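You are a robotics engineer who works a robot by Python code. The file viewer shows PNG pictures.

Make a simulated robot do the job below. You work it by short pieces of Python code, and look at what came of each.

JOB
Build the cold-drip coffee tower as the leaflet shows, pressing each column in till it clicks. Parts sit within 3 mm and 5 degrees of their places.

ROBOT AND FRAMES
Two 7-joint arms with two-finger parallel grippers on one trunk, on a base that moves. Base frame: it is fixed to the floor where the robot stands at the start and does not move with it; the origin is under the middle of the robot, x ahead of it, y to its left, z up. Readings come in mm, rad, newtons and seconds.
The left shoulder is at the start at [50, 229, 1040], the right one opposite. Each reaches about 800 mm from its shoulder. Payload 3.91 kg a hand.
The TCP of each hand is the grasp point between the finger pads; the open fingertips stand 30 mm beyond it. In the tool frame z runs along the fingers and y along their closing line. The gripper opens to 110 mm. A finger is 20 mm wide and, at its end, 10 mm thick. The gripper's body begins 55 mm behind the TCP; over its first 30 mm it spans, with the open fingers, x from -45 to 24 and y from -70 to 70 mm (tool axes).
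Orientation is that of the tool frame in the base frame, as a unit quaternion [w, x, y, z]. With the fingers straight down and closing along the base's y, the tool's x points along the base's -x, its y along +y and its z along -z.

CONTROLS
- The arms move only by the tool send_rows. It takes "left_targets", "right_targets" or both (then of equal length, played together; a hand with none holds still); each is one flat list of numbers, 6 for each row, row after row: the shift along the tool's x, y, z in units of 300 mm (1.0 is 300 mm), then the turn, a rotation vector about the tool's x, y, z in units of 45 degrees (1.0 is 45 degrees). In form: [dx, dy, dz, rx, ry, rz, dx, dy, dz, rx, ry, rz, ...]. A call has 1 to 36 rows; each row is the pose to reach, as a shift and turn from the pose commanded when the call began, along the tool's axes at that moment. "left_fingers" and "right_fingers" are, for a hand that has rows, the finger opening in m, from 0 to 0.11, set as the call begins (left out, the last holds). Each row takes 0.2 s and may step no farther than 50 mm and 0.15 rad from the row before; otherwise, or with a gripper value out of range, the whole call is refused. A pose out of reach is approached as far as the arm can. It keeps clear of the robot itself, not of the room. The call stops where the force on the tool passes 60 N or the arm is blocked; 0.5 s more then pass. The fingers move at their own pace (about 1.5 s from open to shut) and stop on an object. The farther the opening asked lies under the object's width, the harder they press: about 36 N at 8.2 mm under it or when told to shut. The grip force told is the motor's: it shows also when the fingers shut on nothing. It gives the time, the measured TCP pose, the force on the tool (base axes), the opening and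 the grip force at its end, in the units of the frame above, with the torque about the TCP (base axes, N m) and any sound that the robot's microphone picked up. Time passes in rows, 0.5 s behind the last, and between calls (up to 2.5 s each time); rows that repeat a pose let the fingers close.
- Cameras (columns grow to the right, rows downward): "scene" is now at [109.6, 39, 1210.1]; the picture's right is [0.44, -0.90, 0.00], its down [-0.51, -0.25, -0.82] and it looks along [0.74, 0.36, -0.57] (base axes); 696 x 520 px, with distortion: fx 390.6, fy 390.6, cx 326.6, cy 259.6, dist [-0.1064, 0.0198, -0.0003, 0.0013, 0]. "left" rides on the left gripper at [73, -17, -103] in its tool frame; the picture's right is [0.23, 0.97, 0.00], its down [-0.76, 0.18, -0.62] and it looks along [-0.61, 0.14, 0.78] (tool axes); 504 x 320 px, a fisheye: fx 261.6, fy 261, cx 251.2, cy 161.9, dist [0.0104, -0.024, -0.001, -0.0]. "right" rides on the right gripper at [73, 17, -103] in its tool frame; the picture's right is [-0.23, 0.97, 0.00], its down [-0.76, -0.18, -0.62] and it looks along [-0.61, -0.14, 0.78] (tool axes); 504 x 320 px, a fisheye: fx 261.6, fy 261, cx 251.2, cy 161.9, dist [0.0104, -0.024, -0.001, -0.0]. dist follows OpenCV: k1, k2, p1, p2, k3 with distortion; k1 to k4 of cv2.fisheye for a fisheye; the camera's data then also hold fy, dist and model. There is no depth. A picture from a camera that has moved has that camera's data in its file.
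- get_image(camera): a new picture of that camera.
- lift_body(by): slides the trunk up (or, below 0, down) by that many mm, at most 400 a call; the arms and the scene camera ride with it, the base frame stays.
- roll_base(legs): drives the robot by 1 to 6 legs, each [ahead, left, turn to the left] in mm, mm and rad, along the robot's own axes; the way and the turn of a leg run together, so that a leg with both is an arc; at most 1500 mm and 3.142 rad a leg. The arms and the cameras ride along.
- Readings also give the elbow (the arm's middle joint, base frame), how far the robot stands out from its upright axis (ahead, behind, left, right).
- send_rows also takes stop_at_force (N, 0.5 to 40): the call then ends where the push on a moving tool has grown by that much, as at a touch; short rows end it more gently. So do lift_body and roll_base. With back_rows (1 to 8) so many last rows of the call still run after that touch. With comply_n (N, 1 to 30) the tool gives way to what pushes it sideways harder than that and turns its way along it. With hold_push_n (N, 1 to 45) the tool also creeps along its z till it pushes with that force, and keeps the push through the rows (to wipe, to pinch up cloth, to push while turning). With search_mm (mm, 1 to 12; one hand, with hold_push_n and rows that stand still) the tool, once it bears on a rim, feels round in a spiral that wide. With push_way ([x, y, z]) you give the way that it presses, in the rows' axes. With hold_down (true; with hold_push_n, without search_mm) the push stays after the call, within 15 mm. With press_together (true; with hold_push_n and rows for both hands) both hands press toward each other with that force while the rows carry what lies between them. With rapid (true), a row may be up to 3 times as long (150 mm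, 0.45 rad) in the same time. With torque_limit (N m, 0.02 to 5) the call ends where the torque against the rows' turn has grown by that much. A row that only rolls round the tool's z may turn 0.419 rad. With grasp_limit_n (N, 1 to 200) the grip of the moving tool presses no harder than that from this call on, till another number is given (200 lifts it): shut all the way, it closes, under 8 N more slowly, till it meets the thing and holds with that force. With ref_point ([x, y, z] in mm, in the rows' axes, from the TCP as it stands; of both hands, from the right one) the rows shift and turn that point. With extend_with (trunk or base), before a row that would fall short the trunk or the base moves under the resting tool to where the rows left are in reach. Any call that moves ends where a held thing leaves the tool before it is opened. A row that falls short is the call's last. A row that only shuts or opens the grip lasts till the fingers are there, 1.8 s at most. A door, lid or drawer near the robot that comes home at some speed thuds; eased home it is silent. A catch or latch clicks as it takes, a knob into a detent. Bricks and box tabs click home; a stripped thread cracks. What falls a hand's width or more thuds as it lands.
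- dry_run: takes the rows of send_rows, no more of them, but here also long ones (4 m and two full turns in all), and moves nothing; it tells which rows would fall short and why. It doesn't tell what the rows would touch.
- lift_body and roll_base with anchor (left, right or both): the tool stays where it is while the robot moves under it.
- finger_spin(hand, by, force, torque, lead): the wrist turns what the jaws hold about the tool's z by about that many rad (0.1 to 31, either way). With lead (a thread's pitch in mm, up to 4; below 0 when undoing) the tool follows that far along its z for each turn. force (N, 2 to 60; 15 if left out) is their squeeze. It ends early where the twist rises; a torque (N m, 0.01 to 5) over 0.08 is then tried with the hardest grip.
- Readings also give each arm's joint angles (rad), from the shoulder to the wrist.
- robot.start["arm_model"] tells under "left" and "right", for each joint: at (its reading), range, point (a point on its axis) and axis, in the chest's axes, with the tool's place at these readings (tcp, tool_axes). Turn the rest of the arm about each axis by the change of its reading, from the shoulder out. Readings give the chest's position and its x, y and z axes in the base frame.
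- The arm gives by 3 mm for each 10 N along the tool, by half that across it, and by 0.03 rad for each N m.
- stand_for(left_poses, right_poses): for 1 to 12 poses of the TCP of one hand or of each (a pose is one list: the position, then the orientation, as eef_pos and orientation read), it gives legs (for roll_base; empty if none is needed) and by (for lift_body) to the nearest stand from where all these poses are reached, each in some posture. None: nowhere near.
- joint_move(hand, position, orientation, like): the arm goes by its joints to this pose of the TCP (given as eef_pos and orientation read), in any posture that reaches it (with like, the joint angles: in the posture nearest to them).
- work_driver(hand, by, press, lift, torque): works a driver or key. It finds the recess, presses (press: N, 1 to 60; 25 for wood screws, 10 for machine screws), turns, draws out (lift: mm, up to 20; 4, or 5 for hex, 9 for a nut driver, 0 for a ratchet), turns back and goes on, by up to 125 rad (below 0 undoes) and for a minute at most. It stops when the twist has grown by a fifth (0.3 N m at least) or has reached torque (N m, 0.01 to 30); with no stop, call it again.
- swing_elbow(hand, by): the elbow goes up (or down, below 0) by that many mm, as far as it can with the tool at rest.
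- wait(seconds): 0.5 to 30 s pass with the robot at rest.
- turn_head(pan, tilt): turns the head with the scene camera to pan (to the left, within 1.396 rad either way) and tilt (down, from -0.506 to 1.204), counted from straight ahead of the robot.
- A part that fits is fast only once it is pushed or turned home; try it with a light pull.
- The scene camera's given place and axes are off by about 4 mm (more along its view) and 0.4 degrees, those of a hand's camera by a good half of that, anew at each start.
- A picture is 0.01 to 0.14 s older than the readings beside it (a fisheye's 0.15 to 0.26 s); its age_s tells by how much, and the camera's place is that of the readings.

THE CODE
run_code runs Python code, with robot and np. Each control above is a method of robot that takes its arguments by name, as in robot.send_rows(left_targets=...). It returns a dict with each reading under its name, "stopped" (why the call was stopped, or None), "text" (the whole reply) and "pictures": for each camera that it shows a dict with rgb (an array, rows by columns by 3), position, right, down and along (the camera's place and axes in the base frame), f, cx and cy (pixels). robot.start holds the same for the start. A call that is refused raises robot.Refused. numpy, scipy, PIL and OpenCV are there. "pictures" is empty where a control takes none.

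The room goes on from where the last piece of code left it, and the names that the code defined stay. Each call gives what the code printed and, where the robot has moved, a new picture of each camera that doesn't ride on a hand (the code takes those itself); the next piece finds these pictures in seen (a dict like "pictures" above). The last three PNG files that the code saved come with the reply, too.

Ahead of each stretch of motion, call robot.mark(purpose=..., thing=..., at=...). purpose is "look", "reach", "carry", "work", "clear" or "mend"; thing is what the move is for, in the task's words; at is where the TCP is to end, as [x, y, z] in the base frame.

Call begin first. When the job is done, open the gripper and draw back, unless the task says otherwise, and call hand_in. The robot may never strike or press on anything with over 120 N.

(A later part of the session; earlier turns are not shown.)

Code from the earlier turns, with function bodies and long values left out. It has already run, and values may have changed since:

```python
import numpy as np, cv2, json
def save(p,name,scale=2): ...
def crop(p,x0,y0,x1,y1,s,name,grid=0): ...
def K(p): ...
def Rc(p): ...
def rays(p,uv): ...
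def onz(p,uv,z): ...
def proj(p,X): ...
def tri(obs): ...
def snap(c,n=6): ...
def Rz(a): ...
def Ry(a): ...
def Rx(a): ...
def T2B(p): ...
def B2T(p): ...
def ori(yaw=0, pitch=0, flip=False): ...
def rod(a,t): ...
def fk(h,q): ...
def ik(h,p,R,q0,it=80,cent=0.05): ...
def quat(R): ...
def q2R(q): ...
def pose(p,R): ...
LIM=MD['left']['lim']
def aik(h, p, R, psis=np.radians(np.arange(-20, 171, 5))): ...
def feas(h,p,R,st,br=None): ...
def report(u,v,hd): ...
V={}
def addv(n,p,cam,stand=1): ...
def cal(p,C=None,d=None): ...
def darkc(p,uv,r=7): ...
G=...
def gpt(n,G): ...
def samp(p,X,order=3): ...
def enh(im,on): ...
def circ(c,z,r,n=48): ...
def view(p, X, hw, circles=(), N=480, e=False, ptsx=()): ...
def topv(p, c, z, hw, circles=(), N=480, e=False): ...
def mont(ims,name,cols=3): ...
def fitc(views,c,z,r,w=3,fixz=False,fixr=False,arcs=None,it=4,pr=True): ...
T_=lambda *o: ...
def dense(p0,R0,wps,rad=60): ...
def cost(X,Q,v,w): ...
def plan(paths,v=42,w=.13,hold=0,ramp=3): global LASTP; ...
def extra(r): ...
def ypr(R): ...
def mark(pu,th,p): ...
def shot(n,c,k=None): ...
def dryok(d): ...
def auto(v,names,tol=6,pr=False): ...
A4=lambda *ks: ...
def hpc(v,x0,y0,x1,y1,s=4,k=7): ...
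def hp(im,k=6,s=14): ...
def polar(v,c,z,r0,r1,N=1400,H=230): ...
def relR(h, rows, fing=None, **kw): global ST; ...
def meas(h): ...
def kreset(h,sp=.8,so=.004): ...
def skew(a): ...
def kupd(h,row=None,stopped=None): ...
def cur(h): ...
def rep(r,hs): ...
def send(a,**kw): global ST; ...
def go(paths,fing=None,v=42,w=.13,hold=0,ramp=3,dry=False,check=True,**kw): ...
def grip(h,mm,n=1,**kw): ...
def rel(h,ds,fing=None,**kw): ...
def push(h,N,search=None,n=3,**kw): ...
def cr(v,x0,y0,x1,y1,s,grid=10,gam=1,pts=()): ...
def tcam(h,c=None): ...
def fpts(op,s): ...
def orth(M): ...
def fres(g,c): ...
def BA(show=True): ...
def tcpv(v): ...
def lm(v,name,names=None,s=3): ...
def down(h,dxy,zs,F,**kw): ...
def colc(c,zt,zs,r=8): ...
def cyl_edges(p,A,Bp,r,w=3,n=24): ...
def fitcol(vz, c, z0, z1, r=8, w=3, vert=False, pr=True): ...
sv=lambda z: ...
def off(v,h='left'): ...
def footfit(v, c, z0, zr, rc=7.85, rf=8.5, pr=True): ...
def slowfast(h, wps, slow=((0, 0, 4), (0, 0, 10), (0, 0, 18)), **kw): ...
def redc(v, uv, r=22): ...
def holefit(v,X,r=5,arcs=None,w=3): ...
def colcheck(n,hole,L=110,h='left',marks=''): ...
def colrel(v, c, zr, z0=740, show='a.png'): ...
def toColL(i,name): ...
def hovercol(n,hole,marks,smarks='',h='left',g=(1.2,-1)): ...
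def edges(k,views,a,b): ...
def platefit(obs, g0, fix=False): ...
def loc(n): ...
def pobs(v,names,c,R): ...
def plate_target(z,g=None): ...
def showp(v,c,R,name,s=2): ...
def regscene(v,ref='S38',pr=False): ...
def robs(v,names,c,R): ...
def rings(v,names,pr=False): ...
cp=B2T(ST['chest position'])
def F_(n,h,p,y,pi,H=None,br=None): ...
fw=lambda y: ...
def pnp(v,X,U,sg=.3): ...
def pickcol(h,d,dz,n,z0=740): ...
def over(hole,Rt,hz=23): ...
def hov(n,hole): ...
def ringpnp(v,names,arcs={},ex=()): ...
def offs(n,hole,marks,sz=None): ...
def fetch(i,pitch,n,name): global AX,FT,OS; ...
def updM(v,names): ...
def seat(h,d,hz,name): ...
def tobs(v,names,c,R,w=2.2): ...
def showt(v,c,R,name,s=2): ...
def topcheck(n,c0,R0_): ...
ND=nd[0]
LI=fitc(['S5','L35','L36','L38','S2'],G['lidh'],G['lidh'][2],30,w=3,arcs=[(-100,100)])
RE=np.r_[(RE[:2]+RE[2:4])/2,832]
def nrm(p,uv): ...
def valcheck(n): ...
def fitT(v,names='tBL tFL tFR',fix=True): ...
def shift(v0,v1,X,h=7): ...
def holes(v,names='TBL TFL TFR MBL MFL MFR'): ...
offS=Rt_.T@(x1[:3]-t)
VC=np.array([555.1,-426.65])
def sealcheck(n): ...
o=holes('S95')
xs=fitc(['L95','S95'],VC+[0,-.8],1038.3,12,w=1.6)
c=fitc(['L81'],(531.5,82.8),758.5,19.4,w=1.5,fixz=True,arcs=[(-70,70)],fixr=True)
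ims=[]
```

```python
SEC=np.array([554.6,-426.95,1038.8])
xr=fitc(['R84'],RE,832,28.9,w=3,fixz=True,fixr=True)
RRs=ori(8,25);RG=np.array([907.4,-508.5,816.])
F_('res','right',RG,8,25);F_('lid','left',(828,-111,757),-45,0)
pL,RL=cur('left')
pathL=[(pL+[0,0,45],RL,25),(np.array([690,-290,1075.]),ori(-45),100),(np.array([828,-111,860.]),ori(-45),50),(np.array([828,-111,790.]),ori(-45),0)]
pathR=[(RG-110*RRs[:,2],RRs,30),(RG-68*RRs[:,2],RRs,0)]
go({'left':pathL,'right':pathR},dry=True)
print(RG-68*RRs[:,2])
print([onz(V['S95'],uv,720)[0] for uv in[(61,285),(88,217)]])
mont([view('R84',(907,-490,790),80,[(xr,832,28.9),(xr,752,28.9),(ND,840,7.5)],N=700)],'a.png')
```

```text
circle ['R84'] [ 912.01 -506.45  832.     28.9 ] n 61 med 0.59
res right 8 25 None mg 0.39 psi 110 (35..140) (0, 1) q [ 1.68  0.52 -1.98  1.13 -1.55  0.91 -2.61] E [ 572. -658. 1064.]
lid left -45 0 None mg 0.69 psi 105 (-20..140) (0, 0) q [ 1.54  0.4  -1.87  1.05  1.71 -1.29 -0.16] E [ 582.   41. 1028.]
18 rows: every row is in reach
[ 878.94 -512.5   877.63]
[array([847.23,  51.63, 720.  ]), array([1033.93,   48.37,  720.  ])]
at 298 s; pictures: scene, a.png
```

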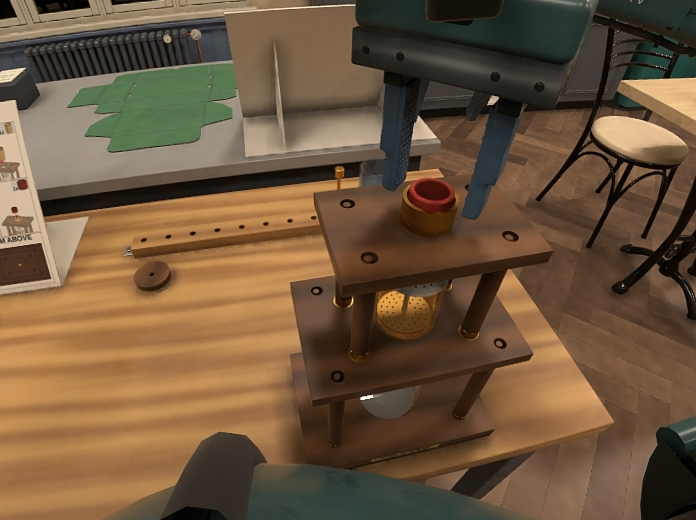

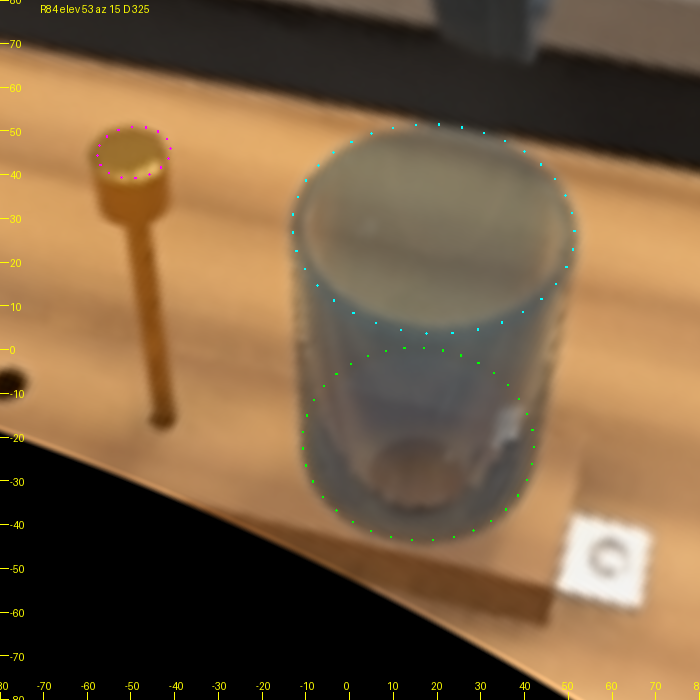

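```python
RG=np.array([909,-507.5,818.])
pathR=[(RG-115*RRs[:,2],RRs,30),(RG-68*RRs[:,2],RRs,0)]
mark('reach','reservoir',RG-68*RRs[:,2])
go({'left':pathL,'right':pathR},fing={'left':78,'right':72})
shot('L96','left');shot('R96','right');shot('S96','scene');regscene('S96');o=holes('S96')
print(tcpv('L96')[0],tcpv('R96')[0])
xl=fitc(['L96'],LI,735,29.3,w=3,fixz=True,arcs=[(-85,85)])
xr=fitc(['R96','R84'],RG,835,28.9,w=3)
mont([view('R96',(907,-490,800),80,[(xr,xr[2],xr[3]),(xr,752,28.9),(ND,840,7.5)],N=700),view('L96',LI[:3],50,[(xl,735,xl[3]),(xl,725,xl[3])],N=700)],'a.png')
```

```text
t301.5 left p [ 827.  -111.   792.3] ypr [-45.1  -0.1  -0. ] cmd [ 827.6 -110.9  791.2] F [ 0.7 -0.  -0.2] T [ 0.01 -0.01  0.04] open 78.1 grip 0.0 elb [ 582.   48. 1029.] q [ 1.55  0.43 -1.74  1.08  1.64 -1.41 -0.15] H 1040.1
t301.5 right p [ 882.6 -511.3  880.9] ypr [ 8.  25.1  0. ] cmd [ 881.1 -511.4  880.1] F [-0.3  1.   0.7] T [-0.   -0.04  0.01] open 72.1 grip 0.0 elb [ 554. -688. 1078.] q [ 1.74  0.63 -1.81  1.3  -1.64  1.1  -2.56] H 1040.1
reg S96 5 [-0.12 -0.03  0.26 -0.25  0.33 -0.26] max px 0.21
{'T': array([ 554.35, -426.99]), 'M': array([ 554.87, -426.65])}
[ 826.79 -112.1   793.  ] [ 881.04 -510.62  880.08]
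circle ['L96'] [ 827.93 -111.74  735.     29.46] n 34 med 0.14
circle ['R96', 'R84'] [ 911.71 -507.04  833.4    28.07] n 133 med 0.54
at 302 s; pictures: scene, a.png
```

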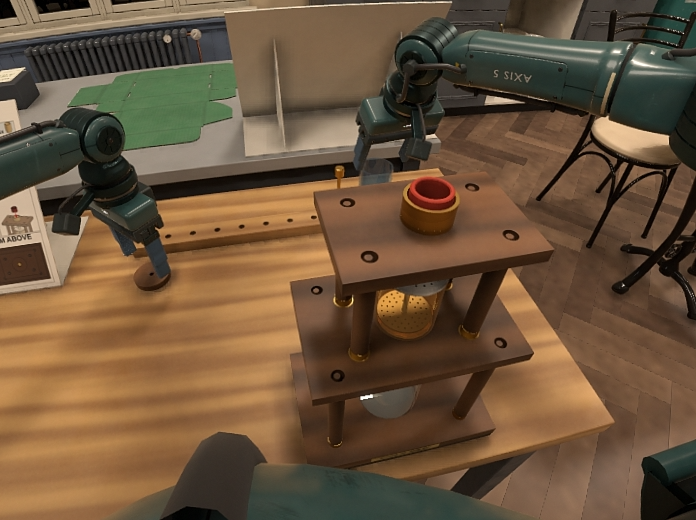

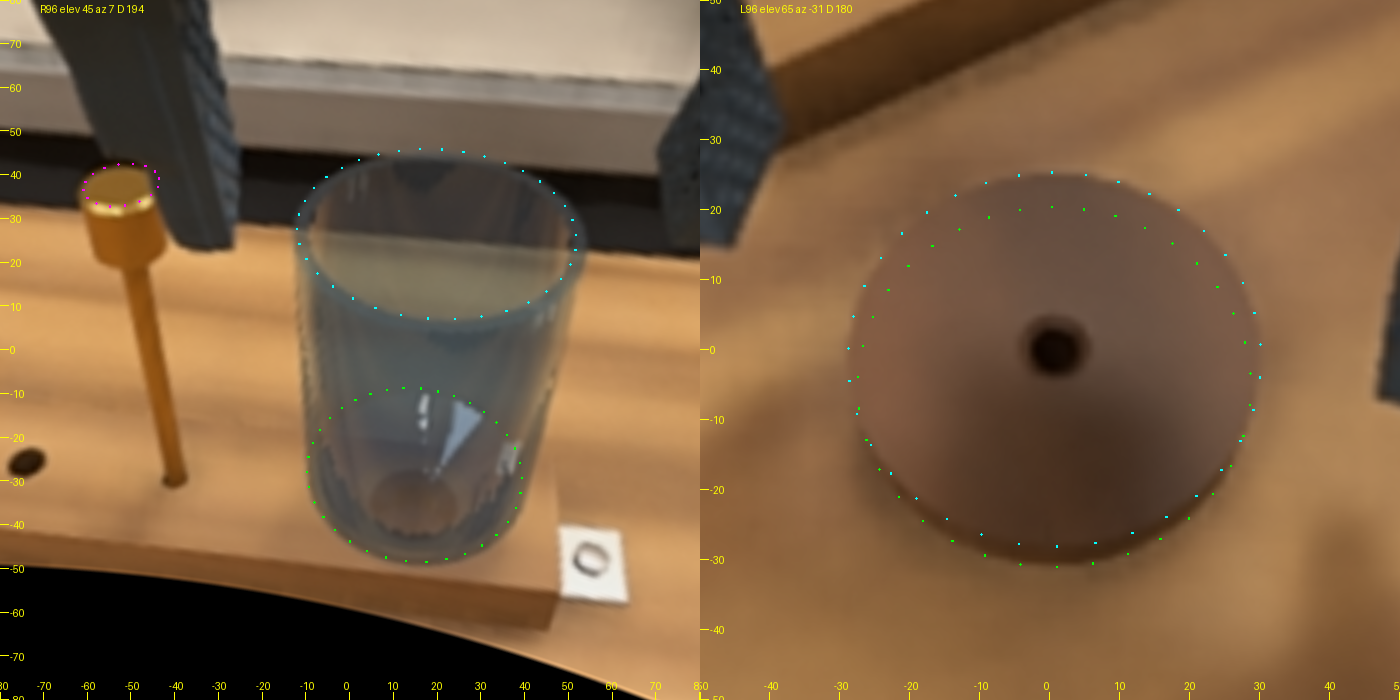

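```python
xa=fitc(['R96'],(909,-508),833,26.2,w=1.5,fixz=True)
xb=fitc(['R96'],(909,-508),833,29,w=1.3,fixz=True,fixr=True)
xc=fitcol({'R96':(765,825)},(909,-508),752,833,r=29,w=2.5)
print(footfit('R96',(909,-508),0,(760,825),rc=29))
mont([topv('R96',(909,-508),833,36,[(xa,833,xa[3]),(xb,833,29)],N=600,e=True),view('R96',(909,-508,790),60,[(xb,833,29),(xb,752,29),(xb,740,11.5)],N=600,e=True),view('S96',(909,-508,830),45,[(xb,833,29)],N=600,e=True)],'a.png')
print(onz(V['R96'],darkc(V['R96'],proj(V['R96'],(909,-440.3,740))[0],4),740))
```

```text
circle ['R96'] [ 910.11 -507.74  833.     26.19] n 71 med 0.24
circle ['R96'] [ 909.83 -507.71  833.     29.  ] n 68 med 0.4
col [ 771.24 -506.58  771.24 -506.58   -0.  ] n 2 med 0.0
foot [ 909.   -507.69] r 29.17 med 0.1
[ 909.   -507.69]
[[ 907.45 -438.62  740.  ]]
at 302 s; pictures: a.png
```

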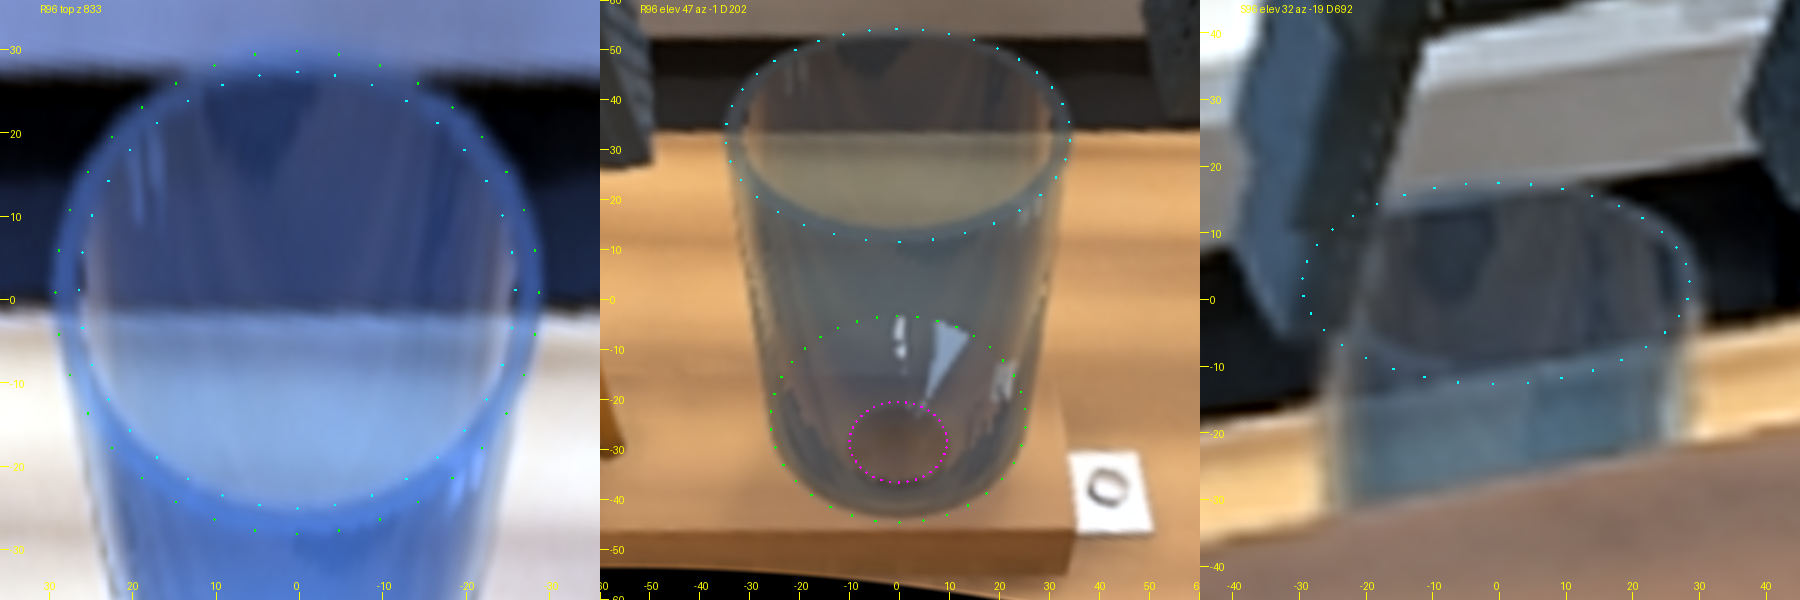

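```python
pL,RL=cur('left');pR,RR=cur('right')
mark('reach','reservoir',pR+[28.9,2.9,-62])
go({'left':[(pL+[.9,.3,-15],RL,3),(pL+[.9,.3,-34.6],RL,0)],'right':[(pR+[28.9,2.9,-62],RR,0)]},v=14)
shot('L97','left');shot('R97','right');shot('S97','scene');regscene('S97')
tl=tcpv('L97')[0];tr=tcpv('R97')[0];print(tl,tr)
xl=fitc(['L97'],LI,735,29.3,w=3,fixz=True,arcs=[(-85,85)])
xa=fitc(['R97'],(910,-508),833,26.2,w=1.8,fixz=True);f=footfit('R97',(910,-508),0,(755,785),rc=29)
mont([view('R97',(907,-495,810),70,[(xa,833,xa[3]),(xa,752,29)],N=700),view('L97',LI[:3],50,[(xl,735,xl[3]),(xl,725,xl[3])],N=700)],'a.png')
mont([view('S97',LI[:3],60,N=700),view('S97',(907,-490,830),60,N=700)],'b.png')
```

```text
t303.4 left p [ 831.2 -111.8  755.9] ypr [-45.1  -0.1  -0. ] cmd [ 829.4 -111.1  756.4] F [ 0.4 -0.3 -0.5] T [-0.03 -0.01 -0.01] open 78.1 grip 0.2 elb [ 581.   40. 1008.] q [ 1.48  0.4  -1.74  1.02  1.6  -1.36 -0.17] H 1040.1
t303.4 right p [ 910.9 -507.4  817.7] ypr [ 7.8 25.  -0. ] cmd [ 910.2 -508.3  818. ] F [ 0.   0.  -0.1] T [ 0.01  0.   -0.01] open 72.1 grip 0.0 elb [ 574. -659. 1044.] q [ 1.6   0.54 -1.82  1.11 -1.66  0.99 -2.63] H 1040.1
reg S97 5 [ 0.22 -0.15  0.21 -0.23 -0.1  -0.1 ] max px 0.12
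[ 828.23 -112.34  756.19] [ 909.21 -506.8   816.56]
circle ['L97'] [ 826.67 -112.67  735.     29.56] n 33 med 0.09
circle ['R97'] [ 910.93 -509.18  833.     27.07] n 65 med 0.39
foot [ 910.01 -507.79] r 29.1 med 0.05
at 303 s; pictures: scene, a.png, b.png
```

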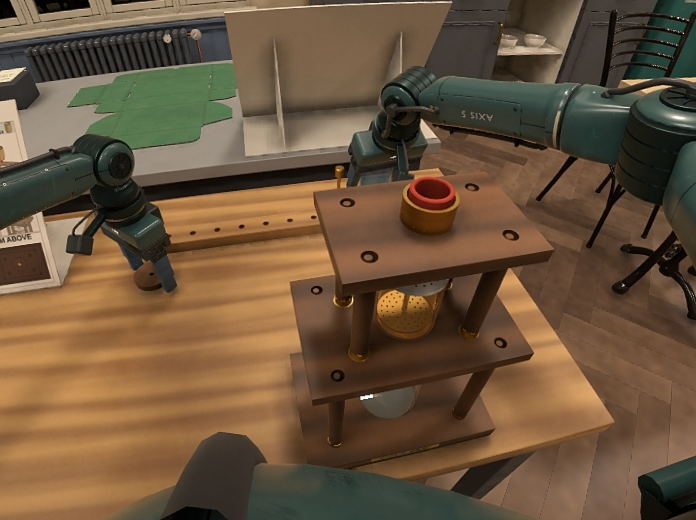

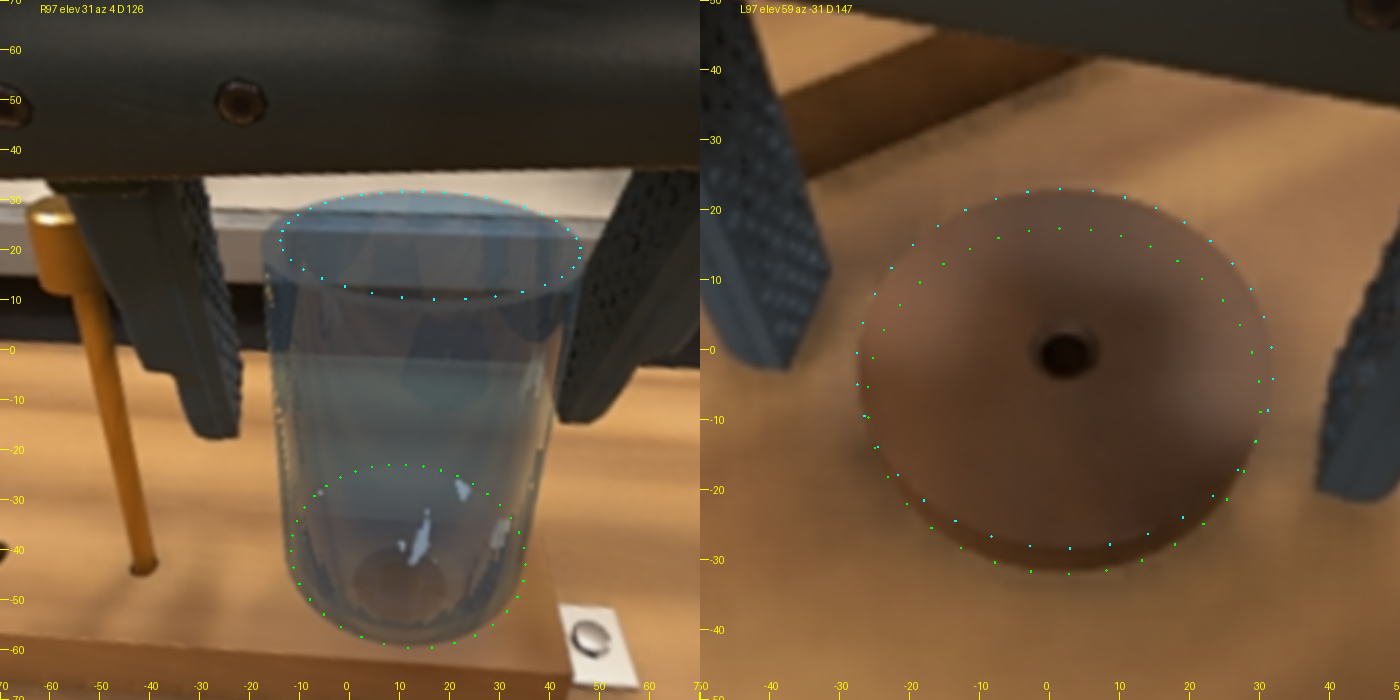

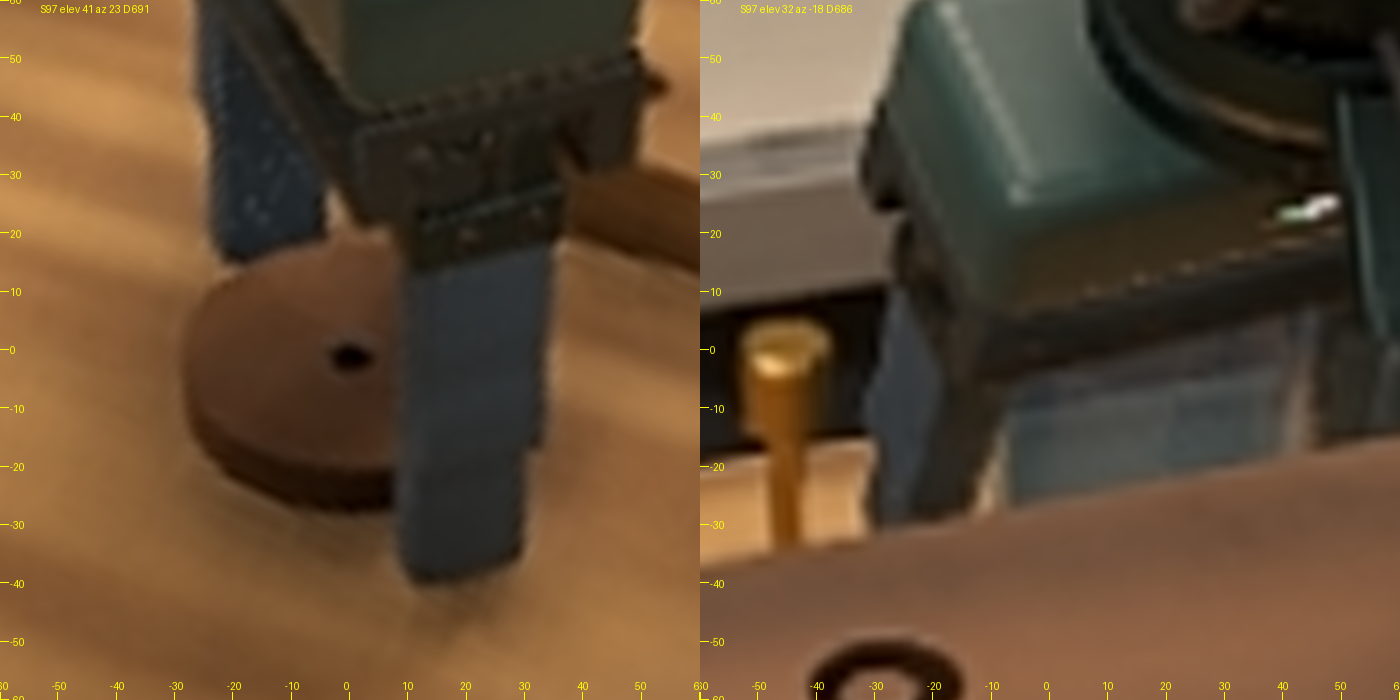

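```python
def rows_(h,ds):
    p,R=cur(h);return [float(x) for x in np.c_[np.array(ds,float)@R/300,np.zeros((len(ds),3))].ravel()]
mark('reach','reservoir',cur('right')[0]+[0,-.6,0])
send({'left_targets':rows_('left',[(-.3,0,1.3)]*5),'right_targets':rows_('right',[(0.1,-.6,0)]*5),'left_fingers':0.,'right_fingers':0.},grasp_limit_n=30)
shot('L98','left');shot('R98','right');shot('S98','scene');regscene('S98')
tl=tcpv('L98')[0];tr=tcpv('R98')[0];print(tl,tr)
xl=fitc(['L98'],LI,735.5,29.3,w=3,fixz=True,arcs=[(-70,70)])
f=footfit('R98',(910,-508),0,(755,785),rc=29)
xa=fitc(['R98'],f,833,29,w=2.5,fixz=True,fixr=True,arcs=[(-100,100)])
mont([view('R98',(907,-500,800),70,[(xa,833,xa[3]),(xa,752,29)],N=700),view('L98',LI[:3],50,[(xl,735.5,xl[3]),(xl,727,xl[3])],N=700)],'a.png')
```

```text
t304.8 left p [ 831.3 -111.9  757.4] ypr [-45.1  -0.1  -0. ] cmd [ 829.7 -111.3  757.6] F [-0.7  0.2  0.3] T [-0.06 -0.01  0.02] open 57.8 grip 28.1 elb [ 579.   41. 1010.] q [ 1.48  0.4  -1.74  1.03  1.6  -1.36 -0.17] H 1040.1
t304.8 right p [ 910.  -507.8  817.6] ypr [ 8.  24.9  0.1] cmd [ 910.2 -508.7  817.9] F [-0.1  0.7  0.3] T [ 0.01  0.01 -0.01] open 57.0 grip 28.0 elb [ 572. -661. 1042.] q [ 1.6   0.54 -1.82  1.11 -1.66  0.99 -2.63] H 1040.1
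reg S98 5 [ 0.15 -0.09  0.08 -0.26  0.05 -0.04] max px 0.12
[ 829.13 -112.68  757.42] [ 908.6  -507.55  817.55]
circle ['L98'] [ 827.63 -111.4   735.5    29.57] n 27 med 0.16
foot [ 910.   -507.99] r 29.33 med 0.04
circle ['R98'] [ 915.06 -506.91  833.     29.  ] n 36 med 0.26
at 305 s; pictures: scene, a.png
```

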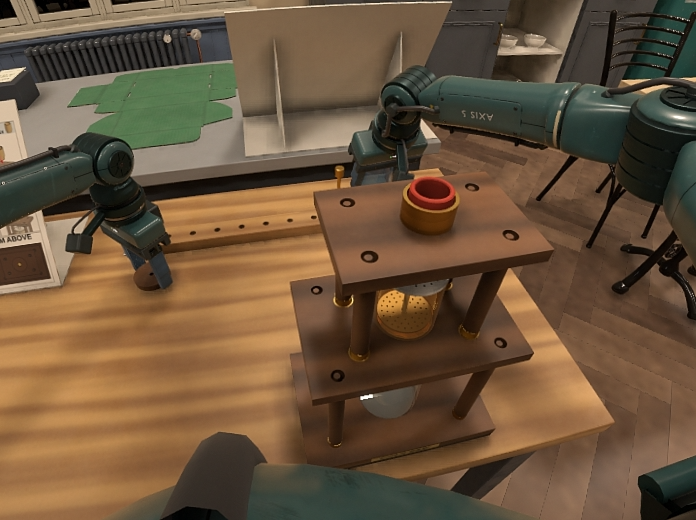

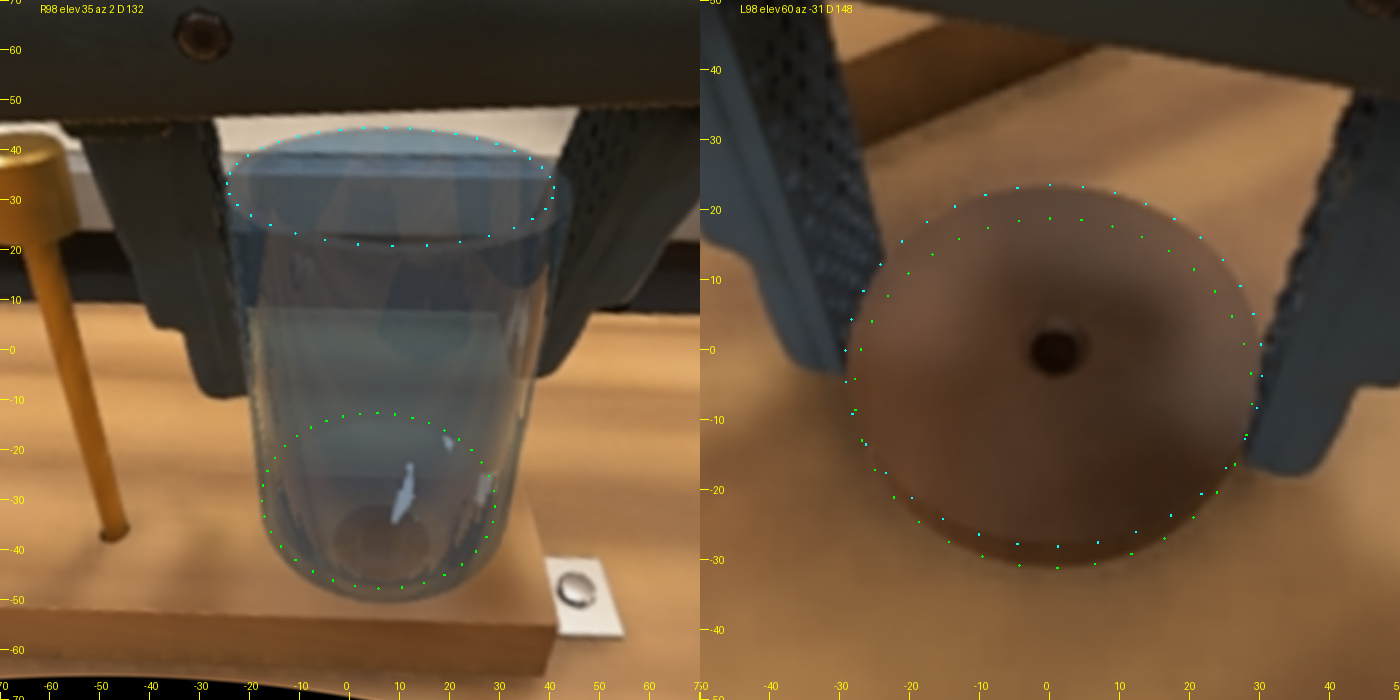

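```python
for H_ in(1170,1200):
    for y_ in(-30,-45,-60,-75):F_('resP','right',(555,-427,1143),y_,25,H_)
    F_('lidP','left',(555,-427,1185),-45,0,H_)
    F_('ndl','right',(909,-443,850),5,28,H_)
    for y_ in(-30,-45,-60):F_('ndlP','right',(555,-427,1290),y_,28,H_)
print(LIM.T)
```

```text
resP right -30 25 1170 mg 0.18 psi 105 (100..150) (0, 1) q [ 2.12  0.62 -1.48  2.34 -1.31  1.83 -0.92] E [ 519. -686. 1308.]
resP right -45 25 1170 mg 0.24 psi 115 (105..155) (0, 1) q [ 2.28  0.56 -1.66  2.27 -1.21  1.76 -0.72] E [ 503. -669. 1346.]
resP right -60 25 1170 mg 0.31 psi 125 (105..160) (0, 1) q [ 2.43  0.49 -1.84  2.2  -1.08  1.68 -0.56] E [ 484. -649. 1381.]
resP right -75 25 1170 mg 0.38 psi 135 (110..160) (0, 1) q [ 2.56  0.4  -2.02  2.13 -0.94  1.59 -0.44] E [ 462. -625. 1410.]
lidP left -45 0 1170 mg 0.25 psi 120 (85..160) (0, 0) q [ 2.23 -0.15 -1.57  1.39  2.23 -1.59  0.75] E [ 530. -128. 1357.]
ndl right 5 28 1170 mg 0.64 psi 105 (30..140) (0, 1) q [ 1.44  0.36 -1.89  1.02 -1.85  0.82 -2.36] E [ 589. -610. 1125.]
ndlP right -30 28 1170 mg 0.23 psi 130 (115..140) (0, 1) q [ 2.74  0.57 -1.76  1.98 -0.98  1.78 -1.33] E [ 406. -672. 1418.]
ndlP right -45 28 1170 mg 0.17 psi 135 (125..145) (0, 1) q [ 2.77  0.49 -1.83  1.92 -0.92  1.83 -1.12] E [ 404. -650. 1431.]
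ndlP right -60 28 1170 mg 0.14 psi 140 (135..150) (0, 1) q [ 2.8   0.41 -1.92  1.85 -0.85  1.87 -0.93] E [ 399. -629. 1442.]
resP right -30 25 1200 mg 0.12 psi 100 (95..155) (0, 1) q [ 1.97  0.61 -1.44  2.39 -1.41  1.87 -0.86] E [ 538. -683. 1306.]
resP right -45 25 1200 mg 0.19 psi 110 (100..160) (0, 1) q [ 2.14  0.56 -1.63  2.32 -1.3   1.78 -0.65] E [ 526. -668. 1347.]
resP right -60 25 1200 mg 0.26 psi 120 (105..165) (0, 1) q [ 2.3   0.49 -1.81  2.25 -1.18  1.69 -0.47] E [ 509. -650. 1384.]
resP right -75 25 1200 mg 0.33 psi 125 (105..170) (0, 1) q [ 2.36  0.44 -1.91  2.18 -1.07  1.66 -0.3 ] E [ 502. -636. 1401.]
lidP left -45 0 1200 mg 0.26 psi 115 (80..160) (0, 0) q [ 2.14 -0.14 -1.55  1.46  2.14 -1.57  0.81] E [ 546. -127. 1364.]
ndl right 5 28 1200 mg 0.63 psi 105 (30..140) (0, 1) q [ 1.38  0.32 -1.89  0.94 -1.86  0.77 -2.37] E [ 588. -600. 1137.]
ndlP right -30 28 1200 mg 0.26 psi 130 (115..140) (0, 1) q [ 2.71  0.58 -1.78  2.07 -1.    1.72 -1.27] E [ 411. -675. 1443.]
ndlP right -45 28 1200 mg 0.22 psi 135 (120..145) (0, 1) q [ 2.74  0.5  -1.85  2.01 -0.94  1.76 -1.06] E [ 409. -653. 1457.]
ndlP right -60 28 1200 mg 0.19 psi 140 (125..150) (0, 1) q [ 2.78  0.42 -1.94  1.94 -0.86  1.8  -0.88] E [ 405. -631. 1469.]
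[[-1.15 -0.4  -2.57  0.03 -2.86 -2.01 -3.  ]
 [ 2.97  2.57  2.57  2.51  2.86  2.01  3.  ]]
at 305 s; pictures: none, as the robot has not moved
```

```python
mark('carry','reservoir',cur('right')[0]+[0,0,160])
k0={h:cur(h) for h in('left','right')};m0={h:meas(h) for h in k0}
r=robot.lift_body(by=160);ST=r;print(r['stopped']);kreset('left');kreset('right');rep(r,['left','right'])
for h in k0:print(h,meas(h)[0]-m0[h][0])
cp[2]=1200
shot('L99','left');shot('R99','right');shot('S99','scene')
try:regscene('S99')
except Exception as e:print(e)
o=holes('S99','TBL TFL TFR TBR MFL MFR')
tl=tcpv('L99')[0];tr=tcpv('R99')[0];print(tl,tr)
mont([view('R99',tr+[0,0,-20],70,N=600),view('S99',tr+[0,0,-40],70,N=600),view('S99',tl+[0,0,-25],50,N=600)],'a.png')
```

```text
None
t307.3 left p [ 830.4 -112.2  915.3] ypr [-45.1  -0.2  -0. ] cmd [ 830.4 -112.2  915.3] F [ 0.6 -0.5 -0.5] T [-0.01 -0.   -0.05] open 57.8 grip 28.1 elb [ 578.   41. 1173.] q [ 1.48  0.4  -1.75  1.02  1.61 -1.35 -0.17] H 1201.7
t307.3 right p [ 910.2 -508.4  976.3] ypr [ 8.  24.9  0.1] cmd [ 910.2 -508.4  976.3] F [ 0.2  0.4 -0.9] T [-0.05 -0.02 -0.01] open 57.0 grip 28.5 elb [ 573. -661. 1208.] q [ 1.61  0.53 -1.83  1.11 -1.65  0.98 -2.63] H 1201.7
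left [ -0.88  -0.33 157.9 ]
right [  0.21  -0.54 158.7 ]
reg S99 3 [-0.1  -0.25  0.19  0.06 -0.19  0.14] max px 0.41
{'T': array([ 554.79, -426.77]), 'M': array([ 555.63, -427.25])}
[ 829.31 -112.47  916.66] [ 911.1  -508.71  977.09]
at 307 s; pictures: scene, a.png
```

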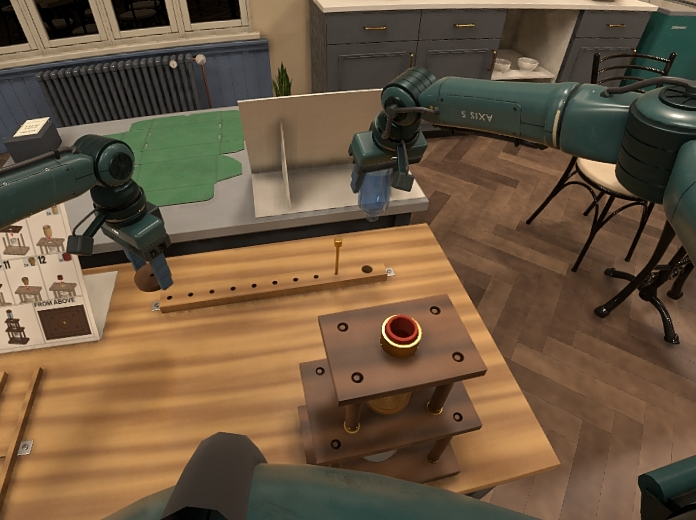

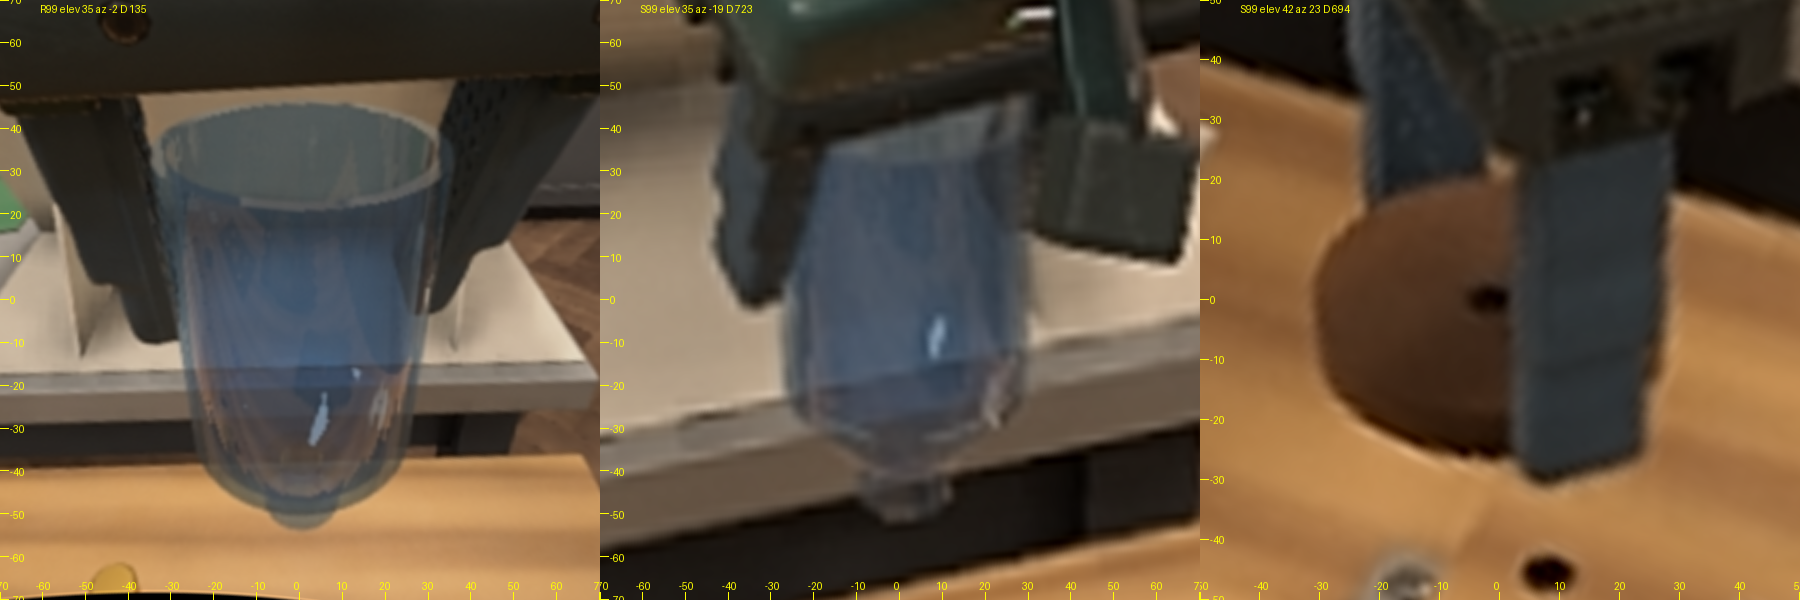

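```python
t8,R8=tcpv('R98');t9,R9=tcpv('R99')
offR=R8.T@(np.array([909.6,-508.0,834.])-t8);axR=R8.T@np.array([0,0,-1.])
top=t9+R9@offR;print(top)
xa=fitc(['R99'],top,top[2],29,w=2.5,fixr=True,arcs=[(-80,80)])
f=footfit('R99',top,0,(top[2]-78,top[2]-50),rc=29)
xb=fitc(['R99'],top,top[2]-81,29,w=2.5,fixz=True,fixr=True,arcs=[(-165,-125),(125,165)])
xs=fitc(['R99'],top,top[2]-111,11.3,w=3,fixz=True,fixr=True,arcs=[(-180,-135),(135,180)])
cs=[(top,top[2],29),(top,top[2]-81,29),(top,top[2]-93,11.3),(top,top[2]-111,11.3)]
mont([view('R99',t9+[0,0,-20],65,cs,N=700),view('S99',t9+[0,0,-40],65,cs,N=700)],'a.png')
```

```text
[ 912.11 -509.13  993.55]
circle ['R99'] [ 902.87 -507.76  996.04   29.  ] n 28 med 0.53
foot [ 912.11 -509.12] r 29.17 med 0.12
circle ['R99'] [ 913.31 -509.18  912.55   29.  ] n 16 med 0.08
circle ['R99'] [ 911.25 -509.19  882.55   11.3 ] n 18 med 0.13
at 307 s; pictures: a.png
```

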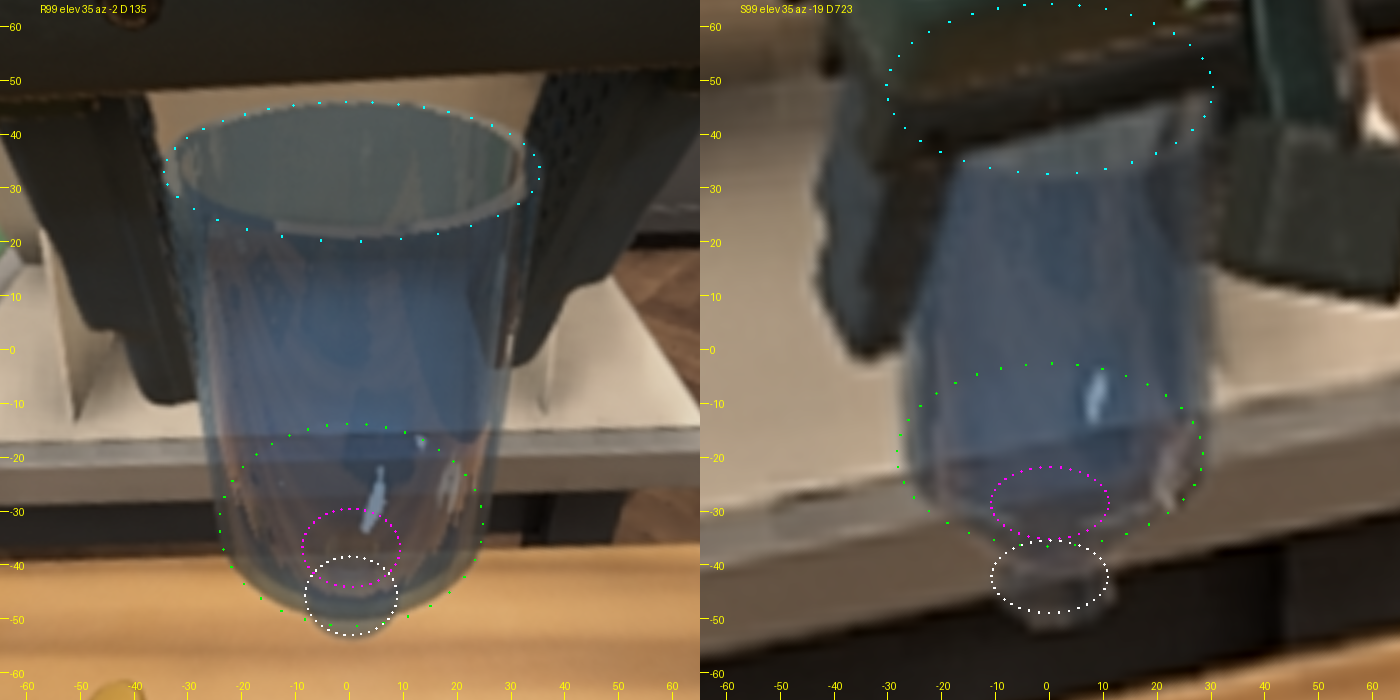

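```python
RP_=ori(-75,25);tgt=np.r_[SEC[:2],1038.8+9+113.5]-RP_@offR;print(tgt,RP_@axR)
pathR=[(np.array([800,-490,1175.]),ori(-18,25),110),(tgt+[0,0,30],RP_,24),(tgt,RP_,0)]
pathL=[(np.array([730,-180,1150.]),ori(-45),0)]
mark('carry','reservoir',tgt)
go({'left':pathL,'right':pathR},v=38)
def regT(v,names):
    V[v]['d']=np.zeros(6);cal(V[v]);ringpnp(v,names)
shot('R100','right');shot('S100','scene');shot('L100','left')
lm('R100','b.png',A4('T','M'));lm('L100','c.png',A4('T','M'))
```

```text
[ 554.92 -425.9  1144.85] [ 0.  0. -1.]
t311.3 left p [ 729.2 -180.4 1150.6] ypr [-45.1  -0.    0. ] cmd [ 729.6 -180.2 1150.2] F [-0.1  0.2 -0.1] T [ 0.    0.02 -0.01] open 57.8 grip 28.5 elb [ 560.   62. 1290.] q [ 1.88  0.47 -1.56  1.49  1.83 -1.74  0.24] H 1202.3
t311.3 right p [ 555.  -424.  1143.8] ypr [-75.2  24.9   0.5] cmd [ 554.8 -424.7 1143.8] F [-0.5 -0.1 -1. ] T [ 0.03 -0.02  0.  ] open 57.0 grip 28.3 elb [ 512. -640. 1389.] q [ 2.29  0.46 -1.83  2.18 -1.1   1.72 -0.26] H 1202.3
at 311 s; pictures: scene, b.png, c.png
```

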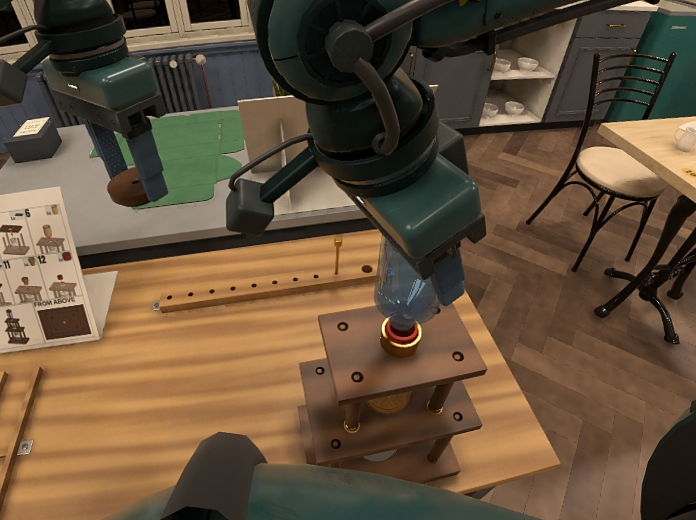

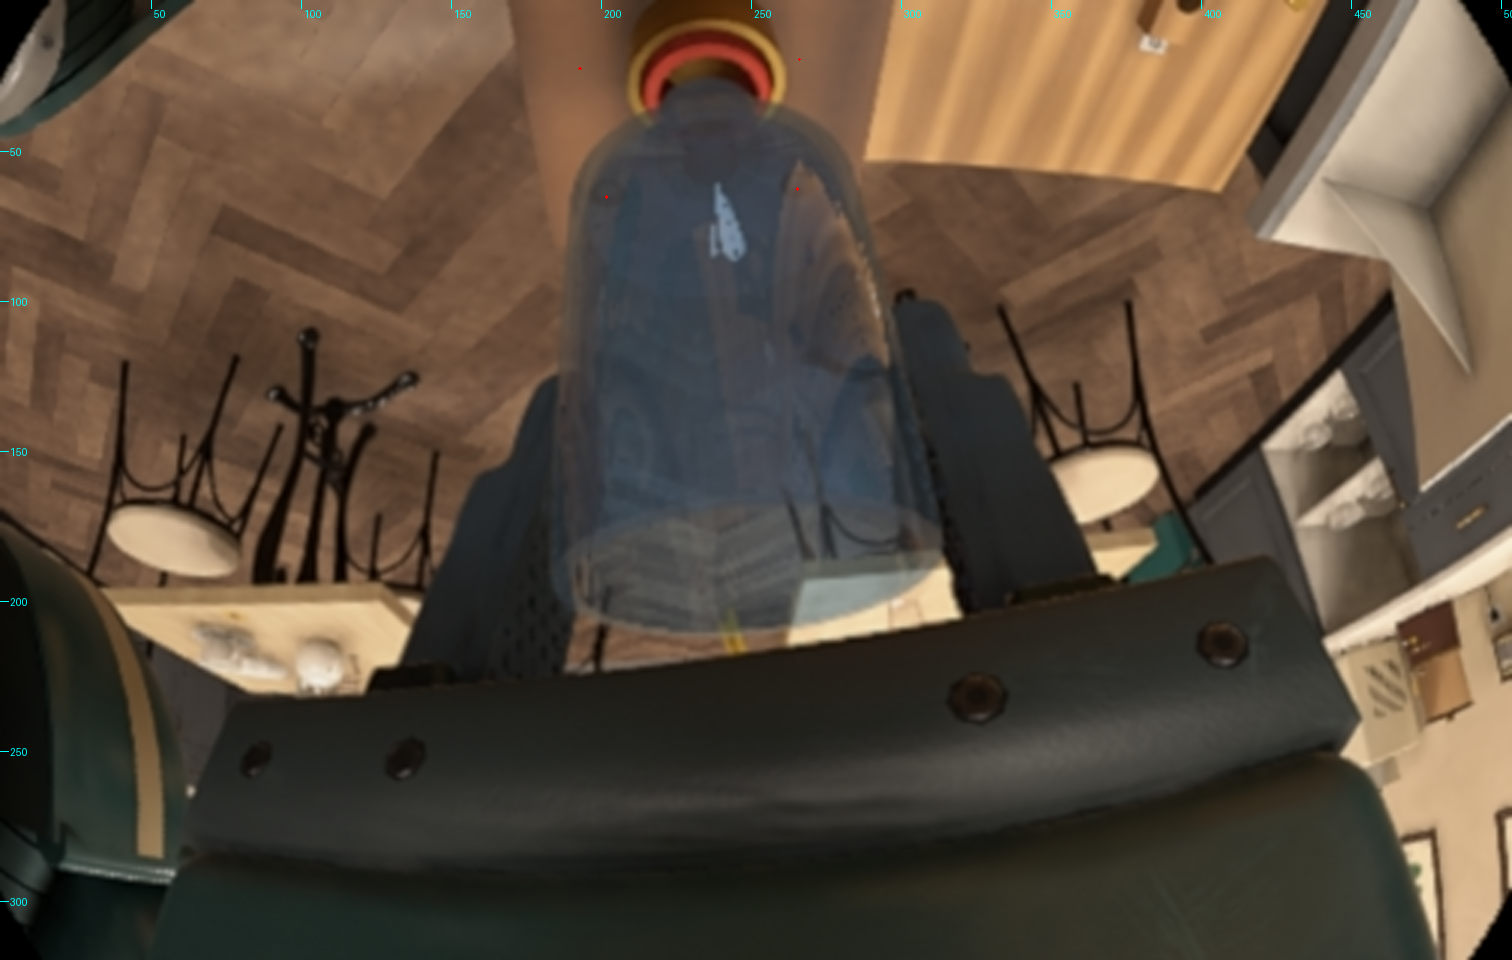

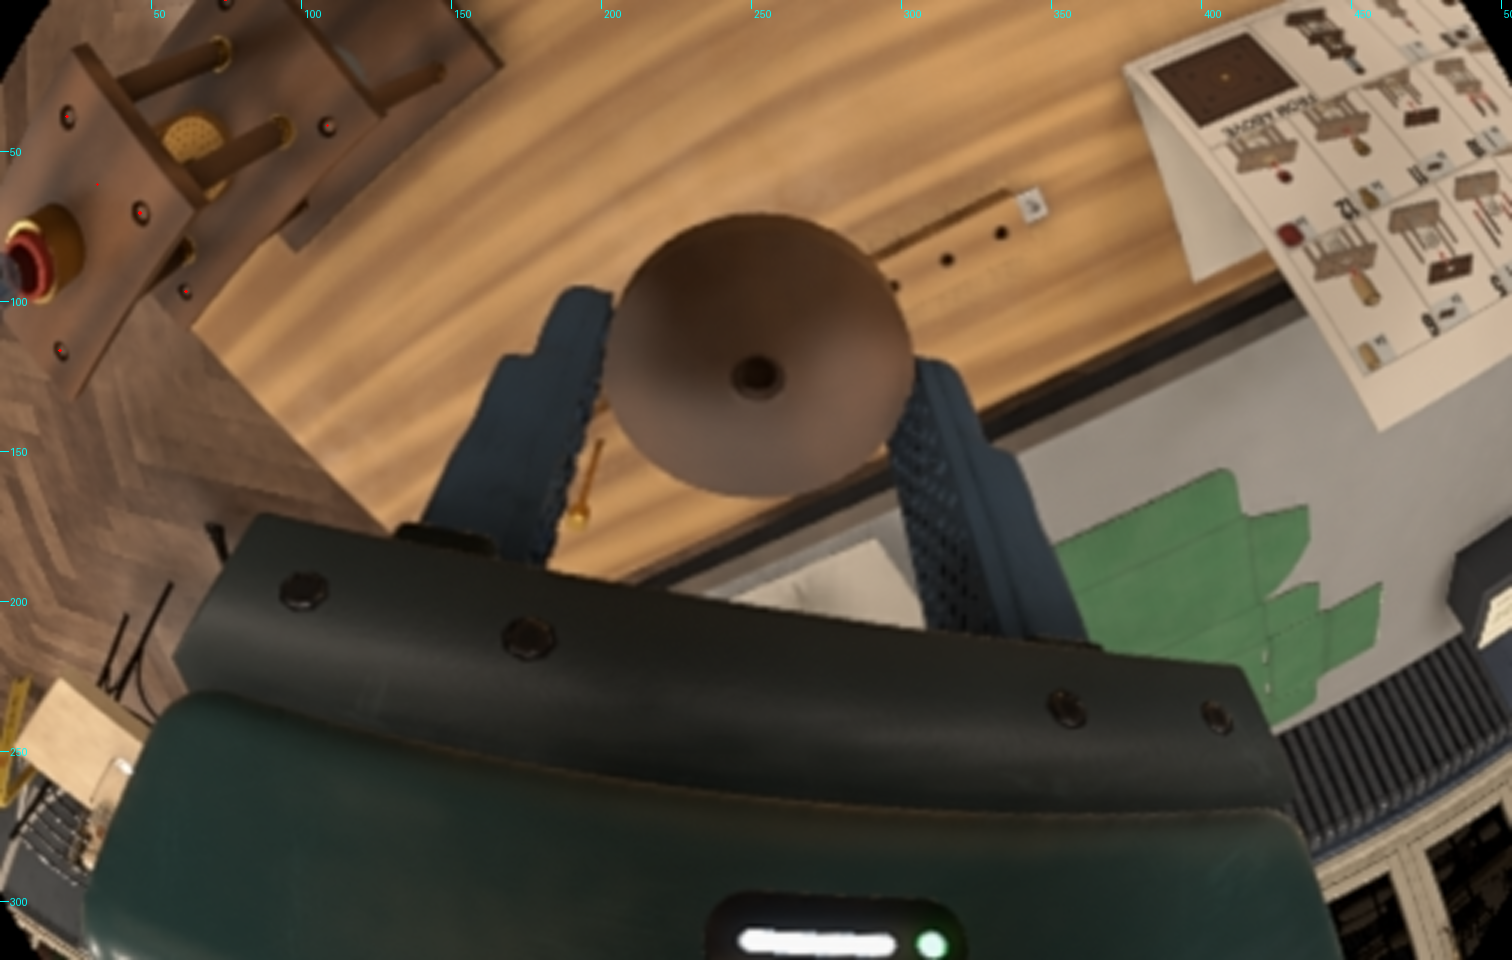

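```python
NEARA=[(-180,-115),(115,180)]
def regseal(v):
    V[v]['d']=np.zeros(6);cal(V[v])
    for w in(2.5,1.5):
        x=fitc([v],SEC,SEC[2],15.2,w=w,fixz=True,fixr=True,arcs=[(-180,-80),(80,180)],pr=False);pnp(v,[SEC],[proj(V[v],x[:3])[0]])
def rescheck(n,zs=None):
    S,R_,L='S%d'%n,'R%d'%n,'L%d'%n
    regT(S,'TFL TFR TBL MFL MFR MBL');regT(L,'TBL TFL TBR MBL MBR')
    print(fitc([S],SEC,SEC[2],15.2,w=1.4,fixz=True,fixr=True,arcs=[(-180,-90),(90,180)],pr=False))
    regseal(R_);t,Rt_=tcpv(R_);top=t+Rt_@offR;ax=Rt_@axR;sp=top+113.5*ax;print('top',top,'spigot',sp,'need',SEC[:2]-sp[:2])
    for v in(S,R_):fitc([v],sp,sp[2],11.3,w=2,fixz=True,fixr=True,arcs=[(-180,-120),(120,180)])
    cs=[(SEC,SEC[2],12),(SEC,SEC[2],15.2),(sp,sp[2],11.3),(top+81*ax,top[2]-81,29)]
    mont([view(v,SEC+[0,0,10],32,cs,N=600) for v in(S,R_,L)],'a.png');return top,sp
top,sp=rescheck(100)
```

```text
pnp S100 [-0.11 -0.04  0.02  0.06 -0.15  0.04] max px 0.02
Traceback (most recent call last):
  File "code89", line 8, in ringpnp
    x=fitc([v],P3,P3[2],9.6 if n[0]=='N' else 5.6,w=3.2 if n[0]=='N' else 1.9,fixz=True,fixr=True,pr=False,arcs=arcs.get(n));X.append(P3);U.append(proj(V[v],x[:3])[0])
  File "code12", line 21, in fitc
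    s=least_squares(ff,x[free],loss='cauchy',f_scale=.4);x[free]=s.x
  File "code12", line 20, in ff
    xx=x.copy();xx[free]=y;return f(xx)
                                  ~^^^^
  File "code12", line 17, in f
    return np.concatenate(r)
           ~~~~~~~~~~~~~~^^^
ValueError: need at least one array to concatenate
at 311 s; pictures: none, as the robot has not moved
```

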